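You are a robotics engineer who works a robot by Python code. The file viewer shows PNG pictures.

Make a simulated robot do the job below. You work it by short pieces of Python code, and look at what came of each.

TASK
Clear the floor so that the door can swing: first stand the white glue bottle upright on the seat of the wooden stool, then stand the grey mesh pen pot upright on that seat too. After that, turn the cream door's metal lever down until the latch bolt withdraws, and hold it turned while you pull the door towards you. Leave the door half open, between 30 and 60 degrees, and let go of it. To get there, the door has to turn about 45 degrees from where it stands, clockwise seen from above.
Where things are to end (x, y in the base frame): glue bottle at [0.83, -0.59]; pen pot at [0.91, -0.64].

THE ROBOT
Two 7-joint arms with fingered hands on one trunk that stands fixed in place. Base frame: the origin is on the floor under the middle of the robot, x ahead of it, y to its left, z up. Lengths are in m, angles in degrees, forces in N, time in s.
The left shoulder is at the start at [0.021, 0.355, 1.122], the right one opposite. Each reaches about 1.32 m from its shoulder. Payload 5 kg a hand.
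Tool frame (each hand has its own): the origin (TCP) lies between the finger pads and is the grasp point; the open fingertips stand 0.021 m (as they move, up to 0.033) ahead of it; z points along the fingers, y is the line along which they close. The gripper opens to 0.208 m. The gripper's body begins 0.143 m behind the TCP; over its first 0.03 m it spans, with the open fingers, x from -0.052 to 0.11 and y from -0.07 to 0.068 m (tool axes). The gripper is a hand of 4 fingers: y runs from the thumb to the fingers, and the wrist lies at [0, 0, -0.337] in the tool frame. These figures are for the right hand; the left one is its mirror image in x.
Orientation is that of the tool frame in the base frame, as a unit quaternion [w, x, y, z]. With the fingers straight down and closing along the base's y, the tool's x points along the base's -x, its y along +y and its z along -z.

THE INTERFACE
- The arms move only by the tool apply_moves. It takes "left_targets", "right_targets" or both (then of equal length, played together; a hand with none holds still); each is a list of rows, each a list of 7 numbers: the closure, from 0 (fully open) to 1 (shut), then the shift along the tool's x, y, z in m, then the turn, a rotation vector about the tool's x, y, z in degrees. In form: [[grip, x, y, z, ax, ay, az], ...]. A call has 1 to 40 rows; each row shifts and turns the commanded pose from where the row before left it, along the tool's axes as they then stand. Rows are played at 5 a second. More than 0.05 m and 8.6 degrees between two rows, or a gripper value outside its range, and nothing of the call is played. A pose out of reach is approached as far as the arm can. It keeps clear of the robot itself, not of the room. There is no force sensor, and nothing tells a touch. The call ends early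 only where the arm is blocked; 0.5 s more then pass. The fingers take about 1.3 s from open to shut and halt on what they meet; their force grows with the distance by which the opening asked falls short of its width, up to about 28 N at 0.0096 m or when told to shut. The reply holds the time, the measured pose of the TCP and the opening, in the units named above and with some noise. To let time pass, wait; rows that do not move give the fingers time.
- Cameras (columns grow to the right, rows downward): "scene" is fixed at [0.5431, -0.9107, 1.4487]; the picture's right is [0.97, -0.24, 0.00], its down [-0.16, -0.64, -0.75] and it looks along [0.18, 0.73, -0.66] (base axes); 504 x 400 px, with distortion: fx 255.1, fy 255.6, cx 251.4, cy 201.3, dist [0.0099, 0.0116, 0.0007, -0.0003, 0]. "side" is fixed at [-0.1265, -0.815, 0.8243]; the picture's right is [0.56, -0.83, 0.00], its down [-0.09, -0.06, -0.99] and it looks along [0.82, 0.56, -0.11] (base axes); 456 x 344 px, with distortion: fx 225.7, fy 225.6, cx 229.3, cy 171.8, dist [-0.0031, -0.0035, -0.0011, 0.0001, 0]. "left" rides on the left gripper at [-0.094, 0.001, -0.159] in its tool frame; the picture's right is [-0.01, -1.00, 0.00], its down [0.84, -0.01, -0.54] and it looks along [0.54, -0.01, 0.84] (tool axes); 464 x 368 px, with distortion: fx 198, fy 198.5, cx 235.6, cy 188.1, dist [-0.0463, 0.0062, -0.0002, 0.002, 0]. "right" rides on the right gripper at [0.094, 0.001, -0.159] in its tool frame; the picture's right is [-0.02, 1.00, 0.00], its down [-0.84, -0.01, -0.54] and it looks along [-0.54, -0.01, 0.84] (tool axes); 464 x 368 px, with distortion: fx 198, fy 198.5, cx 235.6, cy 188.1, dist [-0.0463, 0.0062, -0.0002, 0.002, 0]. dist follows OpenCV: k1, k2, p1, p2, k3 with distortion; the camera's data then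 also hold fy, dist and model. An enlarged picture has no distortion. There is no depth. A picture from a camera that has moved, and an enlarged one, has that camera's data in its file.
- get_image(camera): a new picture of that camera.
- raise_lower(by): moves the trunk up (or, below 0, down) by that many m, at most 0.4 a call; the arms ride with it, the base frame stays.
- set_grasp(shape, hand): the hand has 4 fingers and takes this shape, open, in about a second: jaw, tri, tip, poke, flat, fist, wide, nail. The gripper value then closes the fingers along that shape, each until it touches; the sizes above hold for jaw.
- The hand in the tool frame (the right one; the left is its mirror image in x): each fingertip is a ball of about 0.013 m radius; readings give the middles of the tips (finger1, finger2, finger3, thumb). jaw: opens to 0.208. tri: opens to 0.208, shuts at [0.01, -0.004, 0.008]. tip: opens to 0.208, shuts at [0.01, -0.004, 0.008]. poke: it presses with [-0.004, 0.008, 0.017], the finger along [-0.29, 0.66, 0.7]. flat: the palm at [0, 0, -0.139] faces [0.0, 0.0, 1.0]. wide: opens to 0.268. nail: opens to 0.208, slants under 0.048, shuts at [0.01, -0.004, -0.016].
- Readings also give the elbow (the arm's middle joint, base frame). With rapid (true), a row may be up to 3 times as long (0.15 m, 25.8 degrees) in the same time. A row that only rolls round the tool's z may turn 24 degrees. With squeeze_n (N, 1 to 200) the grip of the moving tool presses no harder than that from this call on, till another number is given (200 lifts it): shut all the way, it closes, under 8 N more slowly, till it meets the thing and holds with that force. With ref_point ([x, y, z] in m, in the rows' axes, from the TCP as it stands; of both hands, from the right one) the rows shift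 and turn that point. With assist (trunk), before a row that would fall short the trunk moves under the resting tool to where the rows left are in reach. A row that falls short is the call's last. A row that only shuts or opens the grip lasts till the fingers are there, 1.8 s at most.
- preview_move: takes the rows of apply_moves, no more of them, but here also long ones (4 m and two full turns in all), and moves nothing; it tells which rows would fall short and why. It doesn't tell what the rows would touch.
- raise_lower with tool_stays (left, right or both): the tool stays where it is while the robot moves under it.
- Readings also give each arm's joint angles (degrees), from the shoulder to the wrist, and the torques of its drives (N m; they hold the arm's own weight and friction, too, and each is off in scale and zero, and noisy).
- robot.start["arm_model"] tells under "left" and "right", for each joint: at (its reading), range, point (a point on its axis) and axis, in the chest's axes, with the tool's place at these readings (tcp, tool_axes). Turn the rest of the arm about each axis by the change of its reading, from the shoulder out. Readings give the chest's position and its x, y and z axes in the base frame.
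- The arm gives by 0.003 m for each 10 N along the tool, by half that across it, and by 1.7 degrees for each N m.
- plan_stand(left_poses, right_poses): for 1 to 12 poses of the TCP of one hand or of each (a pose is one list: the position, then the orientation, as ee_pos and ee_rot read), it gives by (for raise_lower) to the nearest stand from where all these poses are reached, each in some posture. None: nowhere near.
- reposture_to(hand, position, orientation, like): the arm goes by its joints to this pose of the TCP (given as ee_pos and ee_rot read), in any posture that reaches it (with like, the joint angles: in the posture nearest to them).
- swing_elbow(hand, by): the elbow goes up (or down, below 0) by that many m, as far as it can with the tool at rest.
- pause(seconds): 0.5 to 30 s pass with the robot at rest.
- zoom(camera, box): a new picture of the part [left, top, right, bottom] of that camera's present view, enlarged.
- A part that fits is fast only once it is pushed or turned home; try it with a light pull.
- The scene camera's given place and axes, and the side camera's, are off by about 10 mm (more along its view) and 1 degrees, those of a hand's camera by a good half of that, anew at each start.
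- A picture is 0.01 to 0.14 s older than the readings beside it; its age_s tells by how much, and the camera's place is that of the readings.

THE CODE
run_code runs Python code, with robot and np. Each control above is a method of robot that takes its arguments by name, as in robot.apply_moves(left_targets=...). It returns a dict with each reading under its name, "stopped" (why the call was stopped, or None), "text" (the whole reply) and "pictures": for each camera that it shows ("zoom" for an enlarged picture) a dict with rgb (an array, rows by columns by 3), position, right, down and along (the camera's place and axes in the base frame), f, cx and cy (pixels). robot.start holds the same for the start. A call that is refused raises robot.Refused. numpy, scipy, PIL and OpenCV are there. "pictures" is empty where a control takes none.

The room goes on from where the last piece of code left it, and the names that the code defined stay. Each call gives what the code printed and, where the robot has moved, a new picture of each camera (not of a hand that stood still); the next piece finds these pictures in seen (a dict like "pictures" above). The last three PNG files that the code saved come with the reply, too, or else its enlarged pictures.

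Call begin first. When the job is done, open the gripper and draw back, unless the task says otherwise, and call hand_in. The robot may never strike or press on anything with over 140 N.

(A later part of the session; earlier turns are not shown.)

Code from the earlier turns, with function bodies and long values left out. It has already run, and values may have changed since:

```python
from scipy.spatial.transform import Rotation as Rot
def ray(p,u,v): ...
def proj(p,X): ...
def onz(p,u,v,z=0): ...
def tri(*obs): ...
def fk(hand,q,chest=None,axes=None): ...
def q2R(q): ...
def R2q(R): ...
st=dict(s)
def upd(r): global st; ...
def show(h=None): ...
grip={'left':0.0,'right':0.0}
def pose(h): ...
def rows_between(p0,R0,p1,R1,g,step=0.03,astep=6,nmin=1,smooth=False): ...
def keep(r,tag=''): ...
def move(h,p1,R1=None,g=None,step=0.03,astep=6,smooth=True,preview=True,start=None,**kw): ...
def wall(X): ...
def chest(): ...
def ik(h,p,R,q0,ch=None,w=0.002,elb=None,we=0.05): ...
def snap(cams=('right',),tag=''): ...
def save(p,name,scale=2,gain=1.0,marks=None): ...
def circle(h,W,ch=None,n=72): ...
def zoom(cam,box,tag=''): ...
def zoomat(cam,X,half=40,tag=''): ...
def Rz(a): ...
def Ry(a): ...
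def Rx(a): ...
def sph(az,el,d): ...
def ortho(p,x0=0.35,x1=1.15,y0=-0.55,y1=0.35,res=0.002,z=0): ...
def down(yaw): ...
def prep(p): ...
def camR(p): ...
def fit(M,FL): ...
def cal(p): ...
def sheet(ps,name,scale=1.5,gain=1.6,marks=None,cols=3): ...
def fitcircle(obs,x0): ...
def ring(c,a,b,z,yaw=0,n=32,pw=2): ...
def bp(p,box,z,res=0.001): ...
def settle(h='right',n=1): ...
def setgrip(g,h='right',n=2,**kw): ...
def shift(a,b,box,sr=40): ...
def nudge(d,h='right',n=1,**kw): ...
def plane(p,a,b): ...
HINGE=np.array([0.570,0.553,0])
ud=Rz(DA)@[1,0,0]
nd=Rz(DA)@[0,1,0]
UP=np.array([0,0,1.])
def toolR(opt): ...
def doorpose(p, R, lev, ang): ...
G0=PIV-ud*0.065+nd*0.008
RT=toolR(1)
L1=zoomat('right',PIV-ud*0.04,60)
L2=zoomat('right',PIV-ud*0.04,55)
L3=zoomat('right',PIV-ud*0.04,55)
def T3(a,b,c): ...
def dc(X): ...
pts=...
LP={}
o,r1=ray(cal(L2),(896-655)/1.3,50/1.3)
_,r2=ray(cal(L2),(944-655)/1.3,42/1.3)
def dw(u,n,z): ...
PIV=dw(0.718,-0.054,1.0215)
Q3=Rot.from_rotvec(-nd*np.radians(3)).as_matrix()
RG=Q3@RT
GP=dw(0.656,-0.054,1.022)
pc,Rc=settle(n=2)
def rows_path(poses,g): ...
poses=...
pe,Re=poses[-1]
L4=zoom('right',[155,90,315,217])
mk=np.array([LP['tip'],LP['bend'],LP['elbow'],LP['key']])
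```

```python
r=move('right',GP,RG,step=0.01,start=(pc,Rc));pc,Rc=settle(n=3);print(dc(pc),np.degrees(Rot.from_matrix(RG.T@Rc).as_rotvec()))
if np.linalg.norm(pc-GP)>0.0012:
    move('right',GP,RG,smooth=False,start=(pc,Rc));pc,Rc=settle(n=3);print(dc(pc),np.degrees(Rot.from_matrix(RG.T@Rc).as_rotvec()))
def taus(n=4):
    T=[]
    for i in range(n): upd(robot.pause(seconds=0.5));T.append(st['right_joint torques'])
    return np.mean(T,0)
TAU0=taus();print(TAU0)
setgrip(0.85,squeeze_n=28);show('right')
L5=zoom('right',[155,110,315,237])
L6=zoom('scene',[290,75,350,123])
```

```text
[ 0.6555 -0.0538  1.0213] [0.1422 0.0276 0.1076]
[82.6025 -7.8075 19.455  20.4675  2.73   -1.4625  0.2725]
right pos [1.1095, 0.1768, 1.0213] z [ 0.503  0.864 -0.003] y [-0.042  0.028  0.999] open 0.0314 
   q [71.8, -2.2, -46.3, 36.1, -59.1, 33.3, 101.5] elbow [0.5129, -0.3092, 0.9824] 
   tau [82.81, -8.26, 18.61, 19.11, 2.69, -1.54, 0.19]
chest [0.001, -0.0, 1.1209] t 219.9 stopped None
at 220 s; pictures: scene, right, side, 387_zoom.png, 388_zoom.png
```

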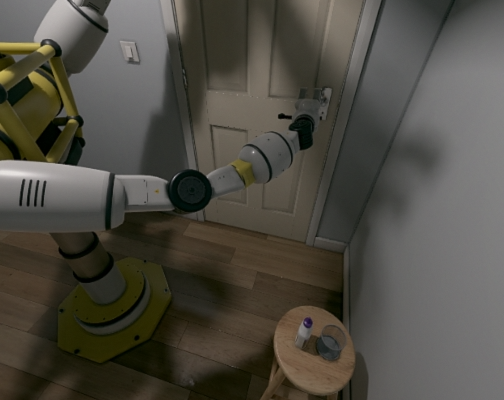

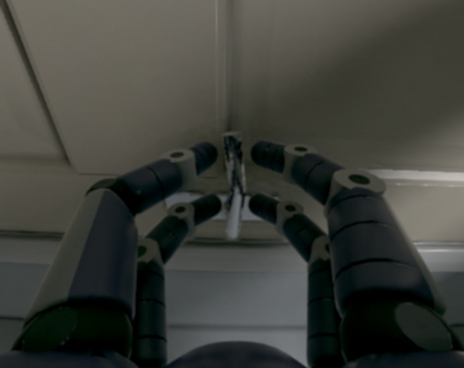

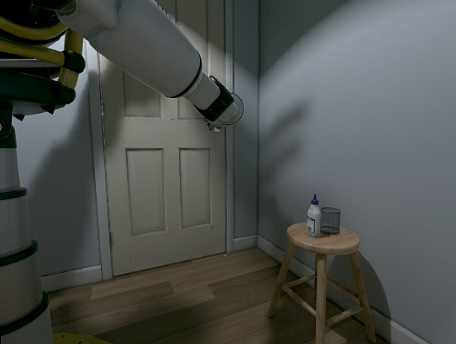

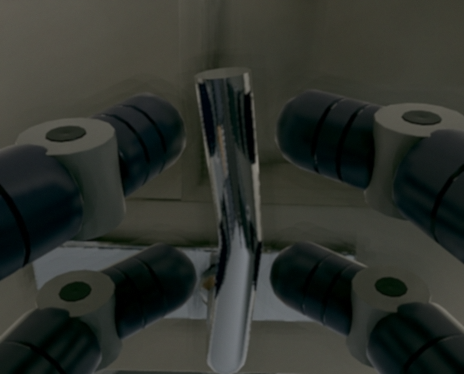

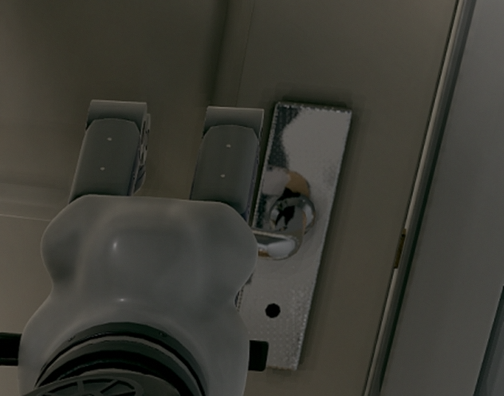

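```python
setgrip(1.0,n=3,squeeze_n=28);T=taus();print(T-TAU0,dc(pose('right')[0]),st['right_opening'],st['right_fingertips'])
L5=zoom('right',[155,110,315,237])
BL0=zoom('scene',[322,93,352,117])
```

```text
[ 1.0725 10.41    3.1975 -0.985   0.5675  0.56    0.07  ] [ 0.654  -0.0453  1.0195] 0.0022 [[0.0294, 0.0076, 0.0064], [-0.0286, 0.0101, 0.0074], [-0.0284, -0.0084, 0.0061], [0.0294, -0.0088, 0.006]]
at 224 s; pictures: scene, right, side, 395_zoom.png, 396_zoom.png
```

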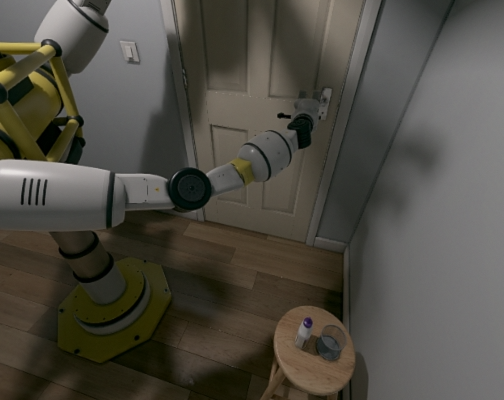

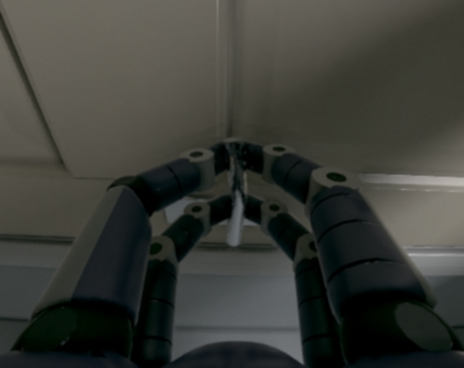

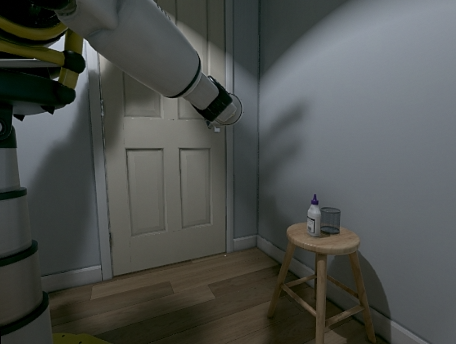

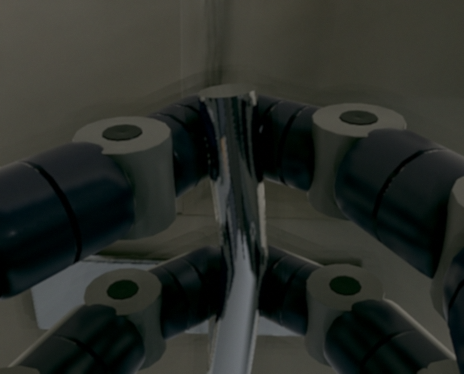

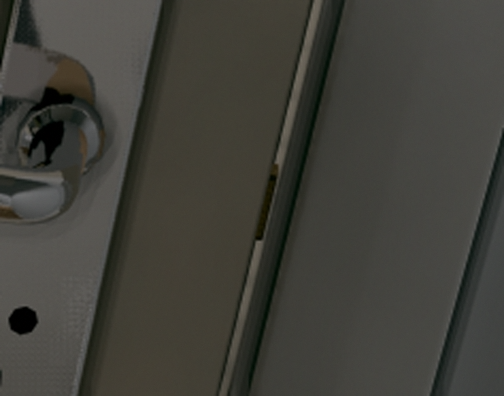

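```python
r=upd(robot.apply_moves(right_targets=[[1,0,0,0.003,0,0,0]]*3));print(r['stopped'])
T=taus();print(T-TAU0,dc(pose('right')[0]),np.degrees(Rot.from_matrix(RG.T@pose('right')[1]).as_rotvec()),st['right_opening'],st['right_fingertips'])
CMD=(GP+0.009*nd,RG)
def wrench(T,T0=None):
    q=st['right_joint angles'];t,Tt,P=fk('right',q,chest())
    J=np.zeros((6,7))
    for i in range(7):
        q2=np.array(q,float);q2[i]+=0.01;t2,T2,_=fk('right',q2,chest())
        J[:3,i]=(t2-t)/np.radians(0.01);J[3:,i]=Rot.from_matrix(T2@Tt.T).as_rotvec()/np.radians(0.01)
    return J
```

```text
None
[-0.33    0.3775 -1.5275 -0.315  -0.0075  0.5475  0.0125] [ 0.6569 -0.0429  1.021 ] [-0.13   -0.1572  0.0136] 0.0004 [[0.0292, 0.0053, 0.0052], [-0.028, 0.0101, 0.0078], [-0.0284, -0.0084, 0.0061], [0.0297, -0.0105, 0.0067]]
at 227 s; pictures: scene, side
```

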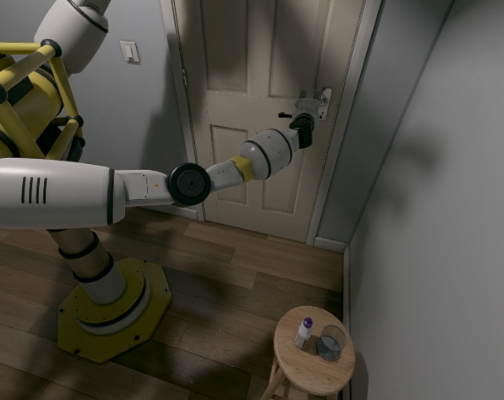

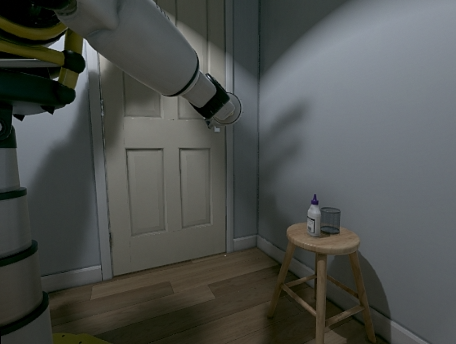

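```python
GC=GP+0.009*nd
state={'lev':0.0,'ang':0.0}
def goto(lev,ang,dl=2.0,da=0.6,**kw):
    n=int(max(1,np.ceil(abs(lev-state['lev'])/dl),np.ceil(abs(ang-state['ang'])/da)))
    ts=np.linspace(0,1,n+1)
    if n>=4:
        w=np.array([0.25,0.5,0.8]+[1]*(n-3)+[0.8,0.5,0.25]);ts=np.r_[0,np.cumsum(w)/w.sum()]
    poses=[doorpose(GC,RG,state['lev']+(lev-state['lev'])*t,state['ang']+(ang-state['ang'])*t) for t in ts]
    rows=rows_path(poses,grip['right'])
    pv=robot.preview_move(right_targets=rows)['text']
    if 'every row is in reach' not in pv: print(pv);return None
    r=upd(robot.apply_moves(right_targets=rows,**kw));keep(r)
    state.update(lev=lev,ang=ang)
    if r['stopped']: print('STOPPED',r['stopped'])
    return r
def report(n=2):
    T=taus(n);p,R=pose('right');pc_,Rc_=doorpose(GC,RG,state['lev'],state['ang'])
    print(state,'err tool mm',(Rc_.T@(p-pc_)*1000).round(1),'rot',np.degrees(Rot.from_matrix(Rc_.T@R).as_rotvec()).round(1),'dtau',(T-TAU0).round(1),'open',st['right_opening'],'tips y',[t[1] for t in st['right_fingertips']],'q',st['right_joint angles'])
    return Rc_.T@(p-pc_)
BL=[BL0];HV=[]
for lev in(8,16,24):
    r=goto(lev,0);e=report()
    BL.append(zoom('scene',[322,93,352,117]));HV.append(zoom('right',[155,110,315,237]))
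    if r is None or r['stopped'] or np.linalg.norm(e)>0.008: break
sheet(BL[1:]+HV,'b.png',scale=1.0,gain=1.7)
```

```text
{'lev': 8, 'ang': 0} err tool mm [1.  1.5 3.2] rot [-0.2 -0.3  0.3] dtau [-1.6  2.4 -1.7 -1.3 -0.2  0.6 -0.1] open 0.0004 tips y [0.0053, 0.0101, -0.0084, -0.0105] q [72.2, -4.6, -43.9, 32.0, -58.9, 34.1, 90.2]
{'lev': 16, 'ang': 0} err tool mm [0.  0.5 3.4] rot [-0.2 -0.3 -0.1] dtau [-1.4  2.6 -2.4 -0.9 -0.2  0.4 -0. ] open 0.0005 tips y [0.0053, 0.0101, -0.0084, -0.0101] q [72.1, -5.6, -42.1, 29.8, -59.0, 35.2, 79.8]
{'lev': 24, 'ang': 0} err tool mm [1.2 1.4 3.8] rot [-0.3 -0.4  0.3] dtau [-3.2  1.6 -3.3 -0.6 -0.3  1.1 -0.1] open 0.0005 tips y [0.0053, 0.0101, -0.0084, -0.009] q [71.9, -6.3, -40.5, 28.1, -59.0, 36.1, 70.1]
at 235 s; pictures: scene, right, side, b.png
```

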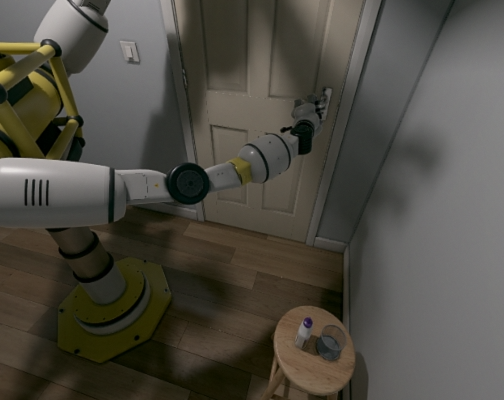

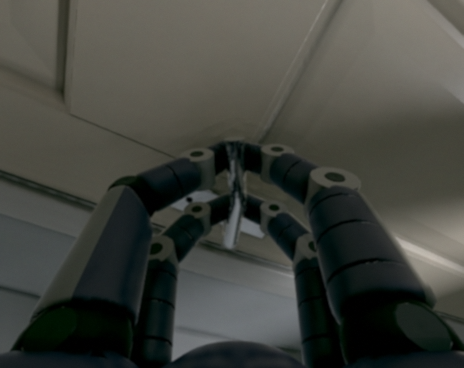

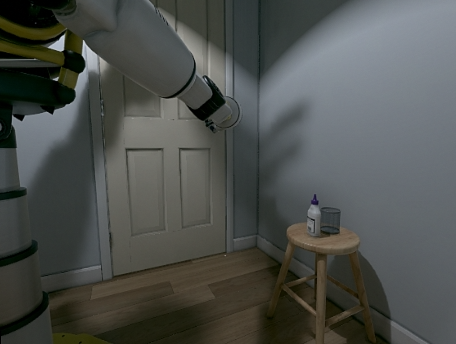

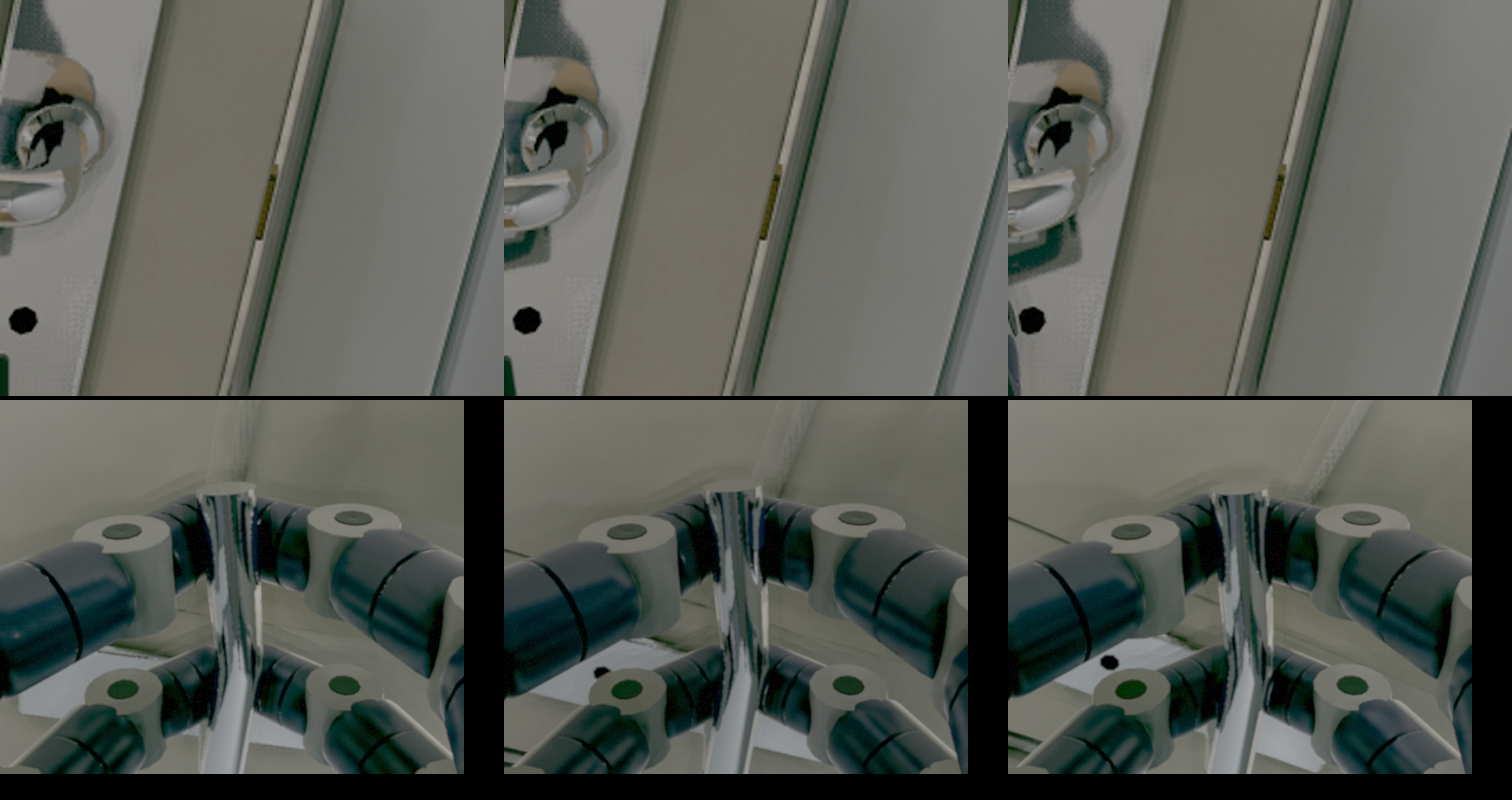

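```python
HV=[];BL=[]
for lev in(28,32,36,40,44,48):
    r=goto(lev,0);e=report()
    BL.append(zoom('scene',[322,93,352,117]));HV.append(zoom('right',[155,110,315,237]))
    if r is None or r['stopped'] or e[1]>0.003 or abs(st['right_joint torques'][6]-TAU0[6])>0.7: break
sheet([BL[-1],HV[0],HV[-1]],'b.png',scale=1.0,gain=1.7)
```

```text
{'lev': 28, 'ang': 0} err tool mm [2.2 1.6 3.4] rot [ 0.1 -0.2  0.1] dtau [-3.2  2.9 -4.3 -0.6 -0.4  0.7 -0.2] open 0.0004 tips y [0.0053, 0.0101, -0.0084, -0.009] q [72.2, -6.8, -39.8, 26.6, -59.1, 36.8, 65.0]
{'lev': 32, 'ang': 0} err tool mm [1.5 0.2 0.9] rot [-0.  -0.1  0.1] dtau [-1.1  0.5 -4.4  0.8  0.1  0.6 -0.2] open 0.0005 tips y [0.0053, 0.0101, -0.0084, -0.0094] q [72.3, -7.1, -38.9, 25.4, -59.0, 37.6, 59.7]
{'lev': 36, 'ang': 0} err tool mm [ 1.3 -1.3  1.5] rot [ 0.  -0.1 -0.1] dtau [-3.   0.5 -5.8  0.3 -0.2  0.8 -0.2] open 0.0005 tips y [0.0053, 0.0101, -0.0084, -0.0094] q [72.4, -7.5, -38.2, 24.3, -59.0, 38.0, 54.6]
{'lev': 40, 'ang': 0} err tool mm [2.1 0.3 2.5] rot [ 0.1 -0.3  0.2] dtau [-2.3  0.5 -6.8  0.4 -0.2  0.8 -0.3] open 0.0005 tips y [0.0053, 0.0101, -0.0084, -0.0094] q [73.1, -8.3, -37.0, 21.7, -58.6, 38.8, 48.9]
{'lev': 44, 'ang': 0} err tool mm [0.1 1.  3.3] rot [-0.1 -0.2  0.1] dtau [-1.1  1.1 -6.8  0.9  0.2  0.8 -0.3] open 0.0005 tips y [0.0053, 0.0101, -0.0084, -0.0094] q [74.6, -9.7, -35.1, 17.0, -57.5, 40.6, 41.4]
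{'lev': 48, 'ang': 0} err tool mm [1.8 0.8 3.7] rot [-0.  -0.1  0.1] dtau [-1.6  1.3 -9.9  1.2 -0.4  1.3 -0.2] open 0.0004 tips y [0.0053, 0.0101, -0.0084, -0.0094] q [76.6, -11.8, -28.1, 10.8, -61.5, 43.2, 33.7]
at 247 s; pictures: scene, right, side, b.png
```

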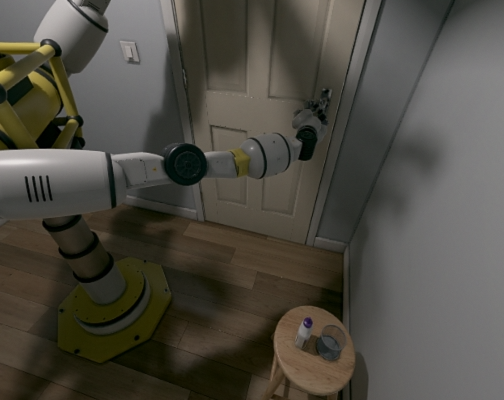

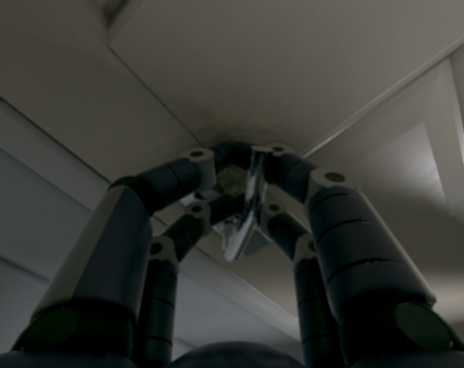

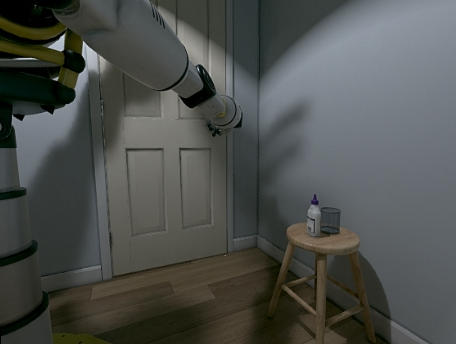

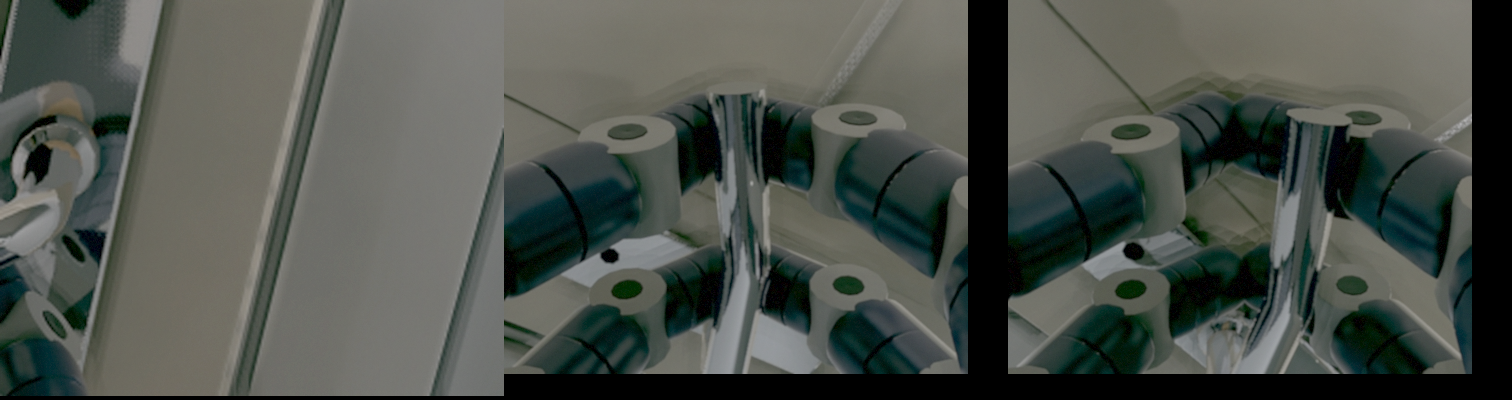

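```python
sheet(HV,'b.png',scale=1.0,gain=1.7)
print([shift(BL0,b,(170,100,330,300),sr=40) for b in BL])
D1=zoom('scene',[290,75,350,123]);D2=zoom('side',[195,105,245,143]);D3=zoom('side',[195,232,245,270])
sheet([D1,D2,D3]+BL[:3],'c.png',scale=1.2,gain=1.7)
```

```text
[(-0.06, -0.23, 0.99), (-5.86, 24.44, 0.74), (-6.06, 24.6, 0.73), (-5.05, 20.98, 0.73), (-4.91, 19.27, 0.72), (-2.85, 10.48, 0.6)]
at 247 s; pictures: b.png, c.png
```

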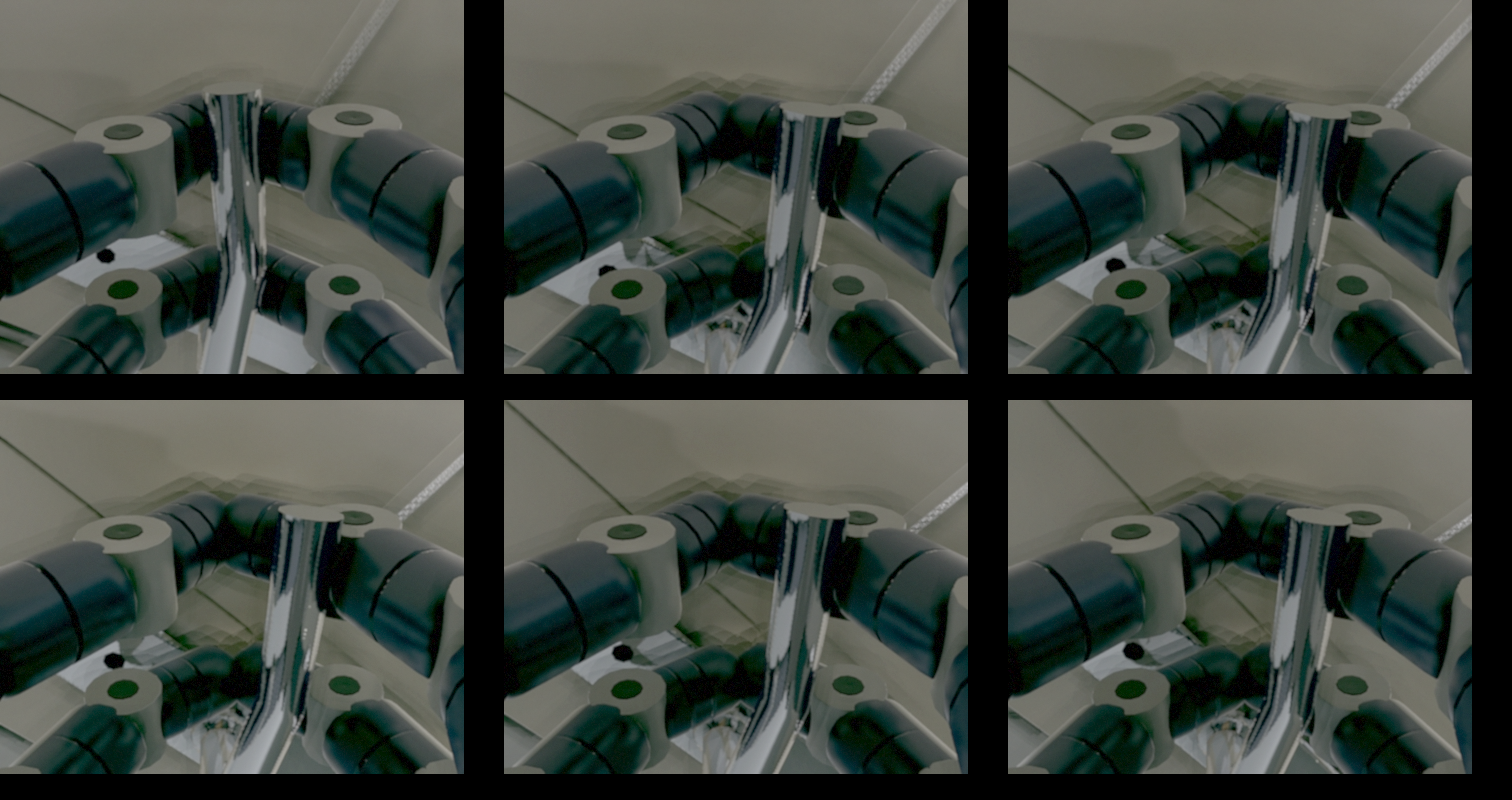

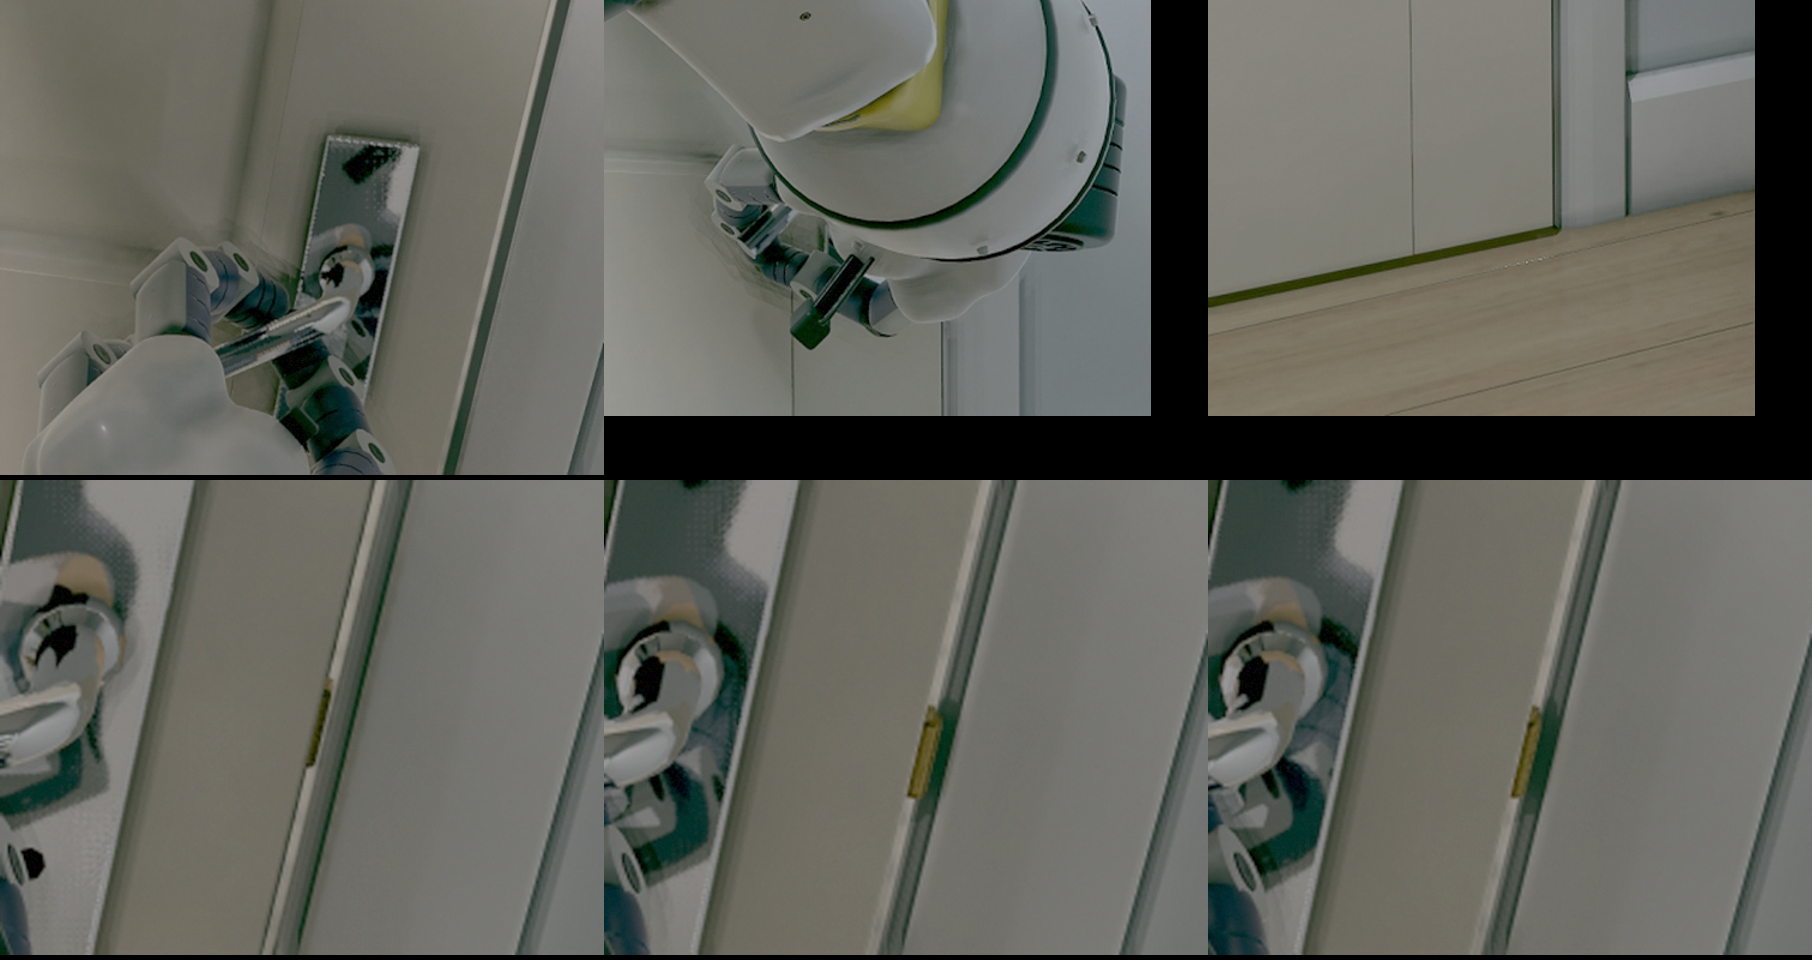

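```python
HV2=[];DV=[]
for ang in(4,10):
    r=goto(48,ang,da=0.4);e=report()
    HV2.append(zoom('right',[155,110,315,237]))
    DV.append(zoomat('scene',doorpose(dw(0.70,-0.02,1.02),RG,0,ang+2)[0],40))
    if r is None or r['stopped'] or np.linalg.norm(e)>0.008: break
sheet(HV2+DV,'b.png',scale=1.1,gain=1.7,cols=2)
```

```text
{'lev': 48, 'ang': 4} err tool mm [ 2.  -0.6  0.9] rot [ 0.2 -0.1  0.2] dtau [-5.9  0.3 -0.4 -0.6 -1.1 -0.4 -0.3] open 0.0004 tips y [0.0053, 0.0101, -0.0084, -0.0094] q [63.8, 1.1, -40.7, 46.5, -72.3, 29.5, 61.0]
{'lev': 48, 'ang': 10} err tool mm [ 0.6 -1.   1.1] rot [ 0.1 -0.3  0.3] dtau [-9.1  5.3 10.6 -6.5 -2.4 -2.8 -0.3] open 0.0004 tips y [0.0053, 0.0101, -0.0084, -0.0094] q [61.8, 15.0, -55.7, 68.5, -88.2, 13.9, 92.6]
at 256 s; pictures: scene, right, side, b.png
```

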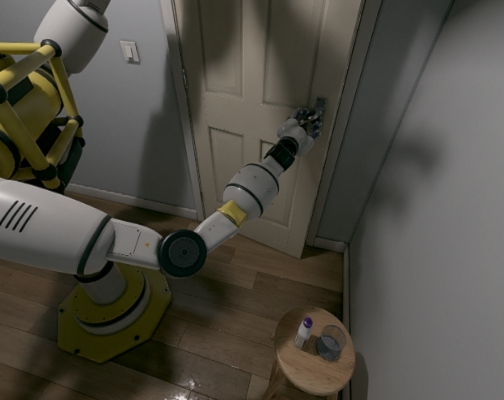

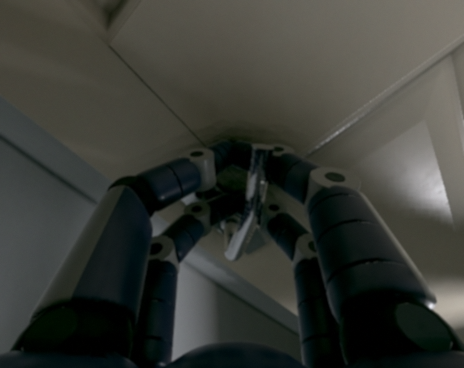

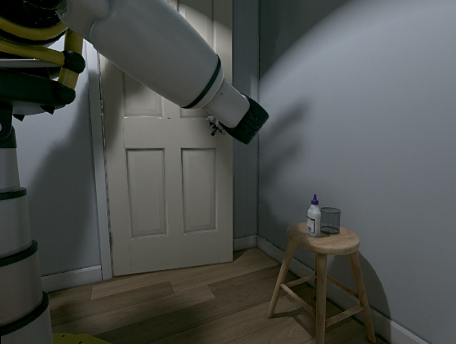

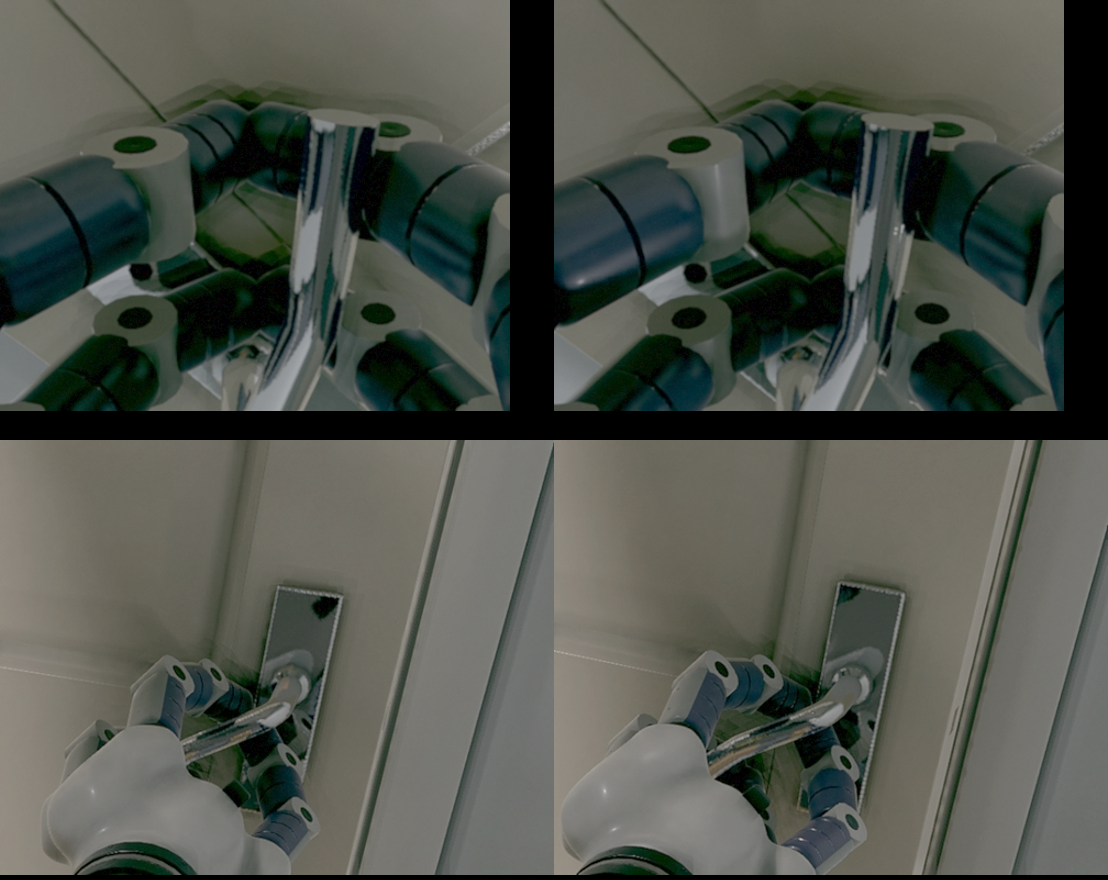

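```python
show('right')
for step,end in((0.85,43),(0.5,29)):
    angs=np.arange(10,end+0.01,step)
    print(step,len(angs),robot.preview_move(right_targets=rows_path([doorpose(GC,RG,48,a) for a in angs],1))['text'])
```

```text
right pos [1.0584, 0.0828, 0.9747] z [0.649 0.761 0.004] y [-0.59   0.5    0.633] open 0.0004 
   q [61.8, 15.0, -55.7, 68.5, -88.2, 13.9, 92.6] elbow [0.4714, -0.4603, 0.9014] 
   tau [73.52, -2.46, 29.85, 13.84, 0.15, -4.25, -0.06]
chest [0.0, 0.0007, 1.1212] t 255.6 stopped None
0.85 39 every row is in reach
right fingertips at the last pose, as now bent (base frame): [[0.728, -0.079, 0.955], [0.741, -0.11, 1.003], [0.744, -0.124, 0.991], [0.733, -0.09, 0.944]]
0.5 39 every row is in reach
right fingertips at the last pose, as now bent (base frame): [[0.87, -0.027, 0.954], [0.89, -0.054, 1.002], [0.896, -0.068, 0.99], [0.877, -0.037, 0.943]]
at 256 s; pictures: scene, side
```

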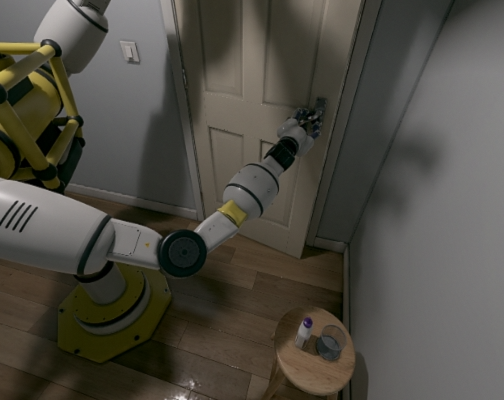

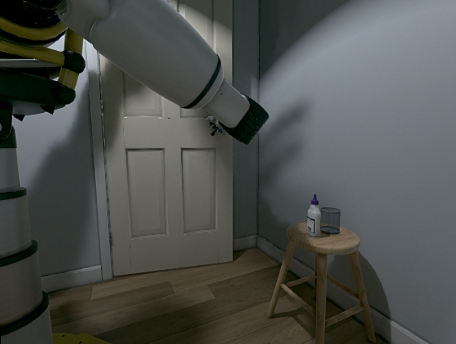

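```python
HV2=[]
for ang in(16,22,28):
    r=goto(48,ang,da=0.45)
    if r is None: break
    e=report();print(st['right_elbow'])
    HV2.append(zoom('right',[155,110,315,237]))
    if r['stopped'] or np.linalg.norm(e)>0.007 or abs(st['right_joint angles'][4])>150 or abs(st['right_joint angles'][6])>160: break
sheet(HV2,'b.png',scale=1.0,gain=1.7)
```

```text
{'lev': 48, 'ang': 16} err tool mm [-0.7  1.1  1.2] rot [ 0.2 -0.   0.1] dtau [-16.6   5.2   7.2  -2.6  -2.9  -3.1  -0.1] open 0.0004 tips y [0.0053, 0.0101, -0.0084, -0.0094] q [50.3, 17.4, -43.7, 85.5, -132.4, 21.8, 127.6]
[0.4191, -0.4828, 0.8244]
{'lev': 48, 'ang': 22} err tool mm [3.5 2.1 1.6] rot [-0.2 -0.2  0.1] dtau [-24.    5.2   2.7  -1.1  -3.4  -2.8  -0.3] open 0.0004 tips y [0.0053, 0.0101, -0.0084, -0.0094] q [38.8, 15.5, -33.5, 99.2, -150.2, 31.2, 135.6]
[0.355, -0.4721, 0.7538]
at 265 s; pictures: scene, right, side, b.png
```

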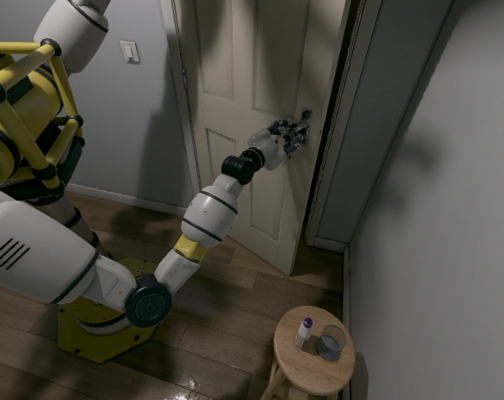

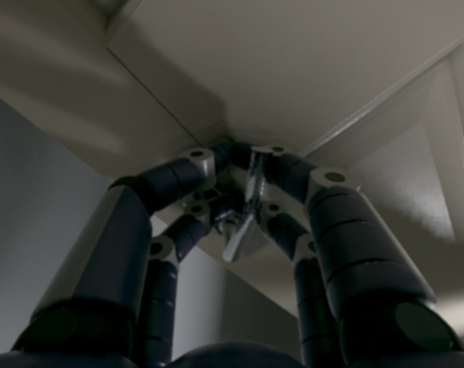

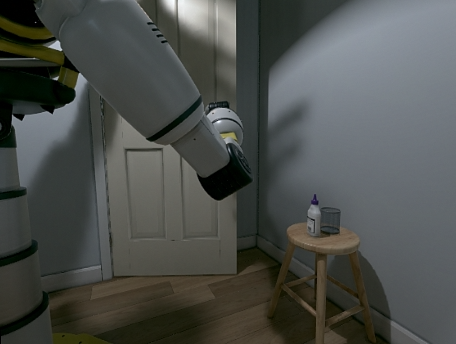

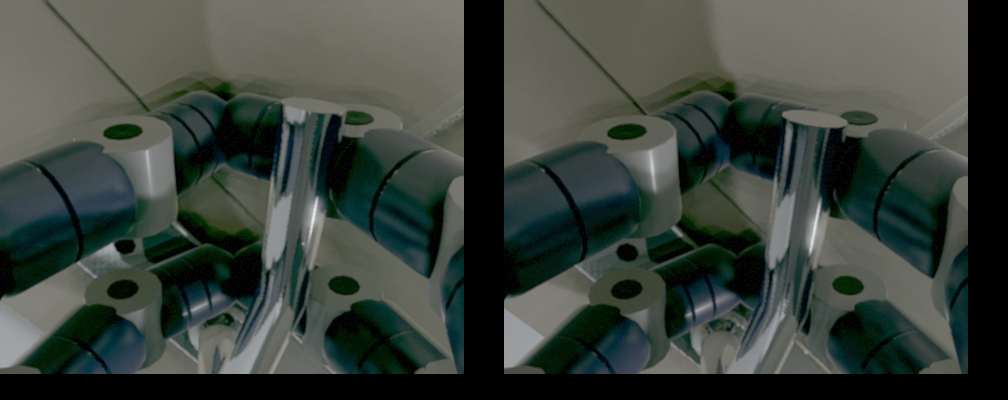

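```python
r=upd(robot.apply_moves(right_targets=[[1,-0.0015,0,0,0,0,0]]*2));GC=GC-0.003*RG[:,0]
angs=np.arange(22,43.01,0.6)
print(robot.preview_move(right_targets=rows_path([doorpose(GC,RG,48,a) for a in angs],1))['text'])
HV2=[]
for ang in(28,33):
    r=goto(48,ang,da=0.45)
    if r is None: break
    e=report();print(st['right_elbow'])
    HV2.append(zoom('right',[155,110,315,237]))
    if r['stopped'] or np.linalg.norm(e)>0.007: break
sheet(HV2,'b.png',scale=1.0,gain=1.7)
```

```text
right hand would fall short: row 23, 24, 25, 26, 27, 28, 29, 30, 31, 32, 33, 34, 35 (row 23: the arm would meet the robot's body; short by 0.005 m and 0.0 degrees; another posture of the arm reaches the last pose; with assist the robot looks for a place from which the rows are in reach)
right fingertips at the last pose, as now bent (base frame): [[0.721, -0.084, 0.958], [0.734, -0.115, 1.006], [0.736, -0.129, 0.994], [0.726, -0.095, 0.948]]
{'lev': 48, 'ang': 28} err tool mm [0.9 1.8 2. ] rot [-0.2 -0.2  0.2] dtau [-31.3   2.9  -3.1  -0.9  -3.7  -3.   -0.2] open 0.0004 tips y [0.0053, 0.0101, -0.0084, -0.0094] q [28.0, 9.5, -23.9, 111.4, -159.6, 41.1, 133.0]
[0.2859, -0.4269, 0.6905]
{'lev': 48, 'ang': 33} err tool mm [1.5 1.5 2.2] rot [ 0.3 -0.4  0.3] dtau [-39.7  -5.1 -12.8   0.2  -2.8  -3.4  -0.2] open 0.0004 tips y [0.0053, 0.0101, -0.0084, -0.0094] q [17.6, -4.5, -14.1, 120.7, -164.5, 49.5, 119.2]
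[0.2083, -0.3092, 0.648]
at 275 s; pictures: scene, right, side, b.png
```

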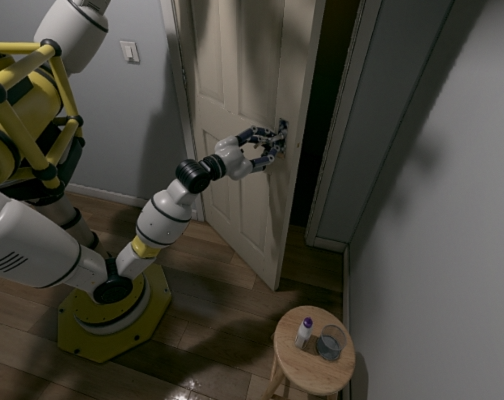

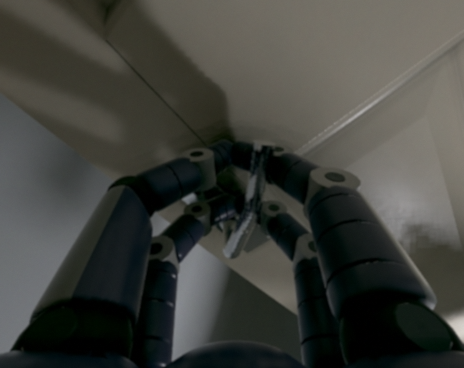

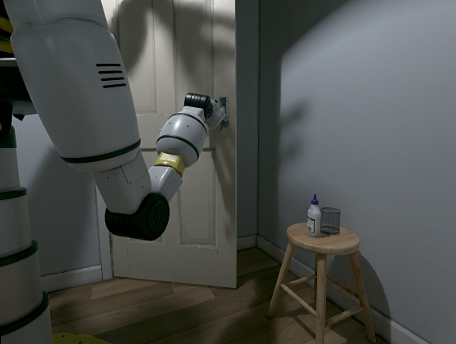

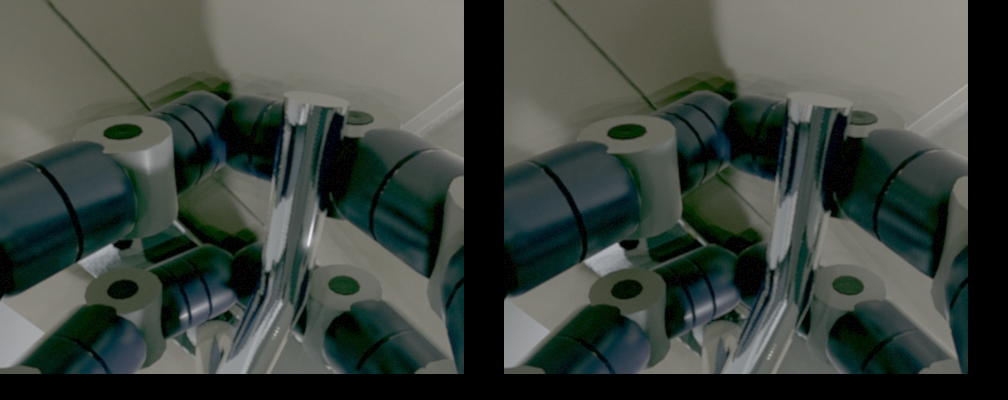

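```python
def varpose(ang,k,pitch):
    # rotate about the point between the upper fingers and the bar; k: share of the door's turn that the hand skips
    p,R=doorpose(GC,RG,48,ang)
    c=p+R@np.array([0,0.016,-0.033])
    t=(ang-33)/10
    u=Rz(-ang)@ud
    Q=Rz(k*(ang-33))@Rot.from_rotvec(-u*np.radians(pitch*t)).as_matrix()
    return c+Q@(p-c),Q@R
for k,pitch in[(0,0),(0.5,0),(1,0),(0,8),(0.5,6),(0.7,8),(1,5),(1.3,0)]:
    P=[varpose(a,k,pitch) for a in np.arange(33,43.01,0.5)]
    txt=robot.preview_move(right_targets=rows_path(P,1))['text'].split('\n')[0]
    q,e,ea,PP=ik('right',*P[-1],st['right_joint angles'],elb=np.array([0.2,-0.45,0.65]),we=0.3)
    print(k,pitch,P[-1][1][:,2].round(2),q.round(0),PP[3].round(2),round(e,4),txt[:230])
```

```text
0 0 [0.96 0.29 0.  ] [   0.  -22.   -7.  136. -163.   53.   97.] [ 0.06 -0.16  0.65] 0.0105 right hand would fall short: row 6, 7, 8, 9, 10, 11, 12, 13, 14, 15, 16, 17, 18, 19, 20 (row 6: the arm would meet the robot's body; short by 0.005 m and 0.0 degrees; another posture of the arm reaches the last pose; with assist t
0.5 0 [0.93 0.37 0.  ] [   2.  -22.   -7.  136. -163.   57.   98.] [ 0.08 -0.16  0.65] 0.0031 right hand would fall short: row 12, 13, 14, 15, 16, 17, 18, 19, 20 (row 12: the arm would meet the robot's body; short by 0.005 m and 0.0 degrees; another posture of the arm reaches the last pose; with assist the robot looks for 
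1 0 [0.89 0.45 0.  ] [   7.   -3.  -13.  136. -163.   55.  117.] [ 0.12 -0.32  0.62] 0.0005 every row is in reach
0 8 [ 0.95  0.29 -0.14] [   5.  -22.   -4.  137. -163.   65.   99.] [ 0.1  -0.16  0.65] 0.0177 right hand would fall short: row 5, 6, 7, 8, 9, 10, 11, 12, 13, 14, 15, 16, 17, 18, 19, 20 (row 5: the arm would meet the robot's body; short by 0.006 m and 1.0 degrees; another posture of the arm reaches the last pose; with assis
0.5 6 [ 0.92  0.37 -0.1 ] [   6.  -22.   -4.  137. -163.   67.   99.] [ 0.1  -0.16  0.66] 0.0084 right hand would fall short: row 8, 9, 10, 11, 12, 13, 14, 15, 16, 17, 18, 19, 20 (row 8: the arm would meet the robot's body; short by 0.006 m and 0.0 degrees; another posture of the arm reaches the last pose; with assist the rob
0.7 8 [ 0.91  0.4  -0.14] [   8.  -19.   -5.  137. -163.   71.  102.] [ 0.13 -0.18  0.65] 0.0072 right hand would fall short: row 8, 9, 10, 11, 12, 13, 14, 15, 16, 17, 18, 19, 20 (row 8: the arm would meet the robot's body; short by 0.003 m and 0.0 degrees; another posture of the arm reaches the last pose; with assist the rob
1 5 [ 0.89  0.45 -0.09] [   9.   -9.  -10.  137. -163.   65.  113.] [ 0.13 -0.27  0.63] 0.0015 every row is in reach
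1.3 0 [0.87 0.5  0.  ] [  11.   10.  -18.  135. -163.   51.  131.] [ 0.15 -0.43  0.63] 0.0001 every row is in reach
at 275 s; pictures: scene, side
```

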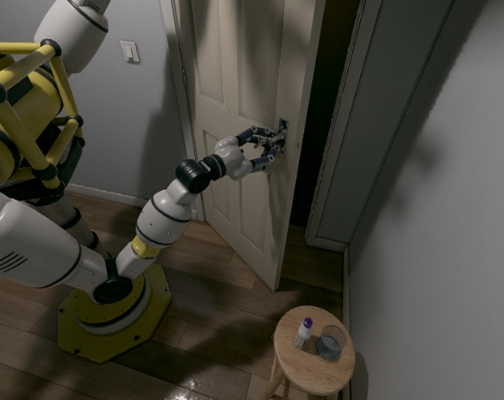

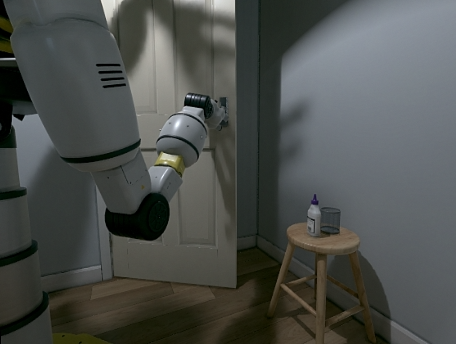

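```python
def vpose(lev,ang,back=0.0):
    p,R=doorpose(GC,RG,lev,ang)
    c=p+R@np.array([0,0.010,-0.025])
    Q=Rz(max(ang-33,0))
    p,R=c+Q@(p-c),Q@R
    return p-back*(Rz(-ang)@nd),R
def vgoto(a,b,n,g=None):
    w=np.array([0.25,0.5,0.8]+[1]*max(n-3,0)+[0.8,0.5,0.25]);ts=np.r_[0,np.cumsum(w)/w.sum()]
    a=np.array(a,float);b=np.array(b,float)
    rows=rows_path([vpose(*(a+(b-a)*t)) for t in ts],grip['right'] if g is None else g)
    pv=robot.preview_move(right_targets=rows)['text']
    if 'every row is in reach' not in pv: print(pv);return None
    r=upd(robot.apply_moves(right_targets=rows));keep(r)
    if r['stopped']: print('STOPPED',r['stopped'])
    T=taus(2);p,R=pose('right');pc_,Rc_=vpose(*b)
    print(b,'err',(Rc_.T@(p-pc_)*1000).round(1),np.degrees(Rot.from_matrix(Rc_.T@R).as_rotvec()).round(1),'tau',T.round(1),'open',st['right_opening'],'q',st['right_joint angles'],st['right_elbow'])
    return r
HV2=[]
r=vgoto((48,33,0),(47,38,0),12);HV2.append(zoom('right',[155,110,315,237]))
if r is not None and not r['stopped']:
    r=vgoto((47,38,0),(46,43,0),12);HV2.append(zoom('right',[155,110,315,237]))
HV2.append(zoomat('side',pose('right')[0],40))
sheet(HV2,'b.png',scale=1.1,gain=1.7)
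```

```text
[47. 38.  0.] err [2.3 1.7 2.6] [ 0.3 -0.4  0.3] tau [ 37.3 -11.5   5.5  20.8   0.2  -4.9   0.1] open 0.0004 q [12.2, -4.3, -13.5, 128.6, -164.3, 52.4, 119.3] [0.1636, -0.3067, 0.6328]
[46. 43.  0.] err [ 1.3 -0.2  1.3] [ 0.1 -1.   0. ] tau [ 30.4 -11.2   2.6  19.2   0.8  -3.7   0.1] open 0.0003 q [6.5, -4.5, -13.4, 135.8, -164.8, 53.8, 119.1] [0.1129, -0.3061, 0.6234]
at 283 s; pictures: scene, right, side, b.png
```

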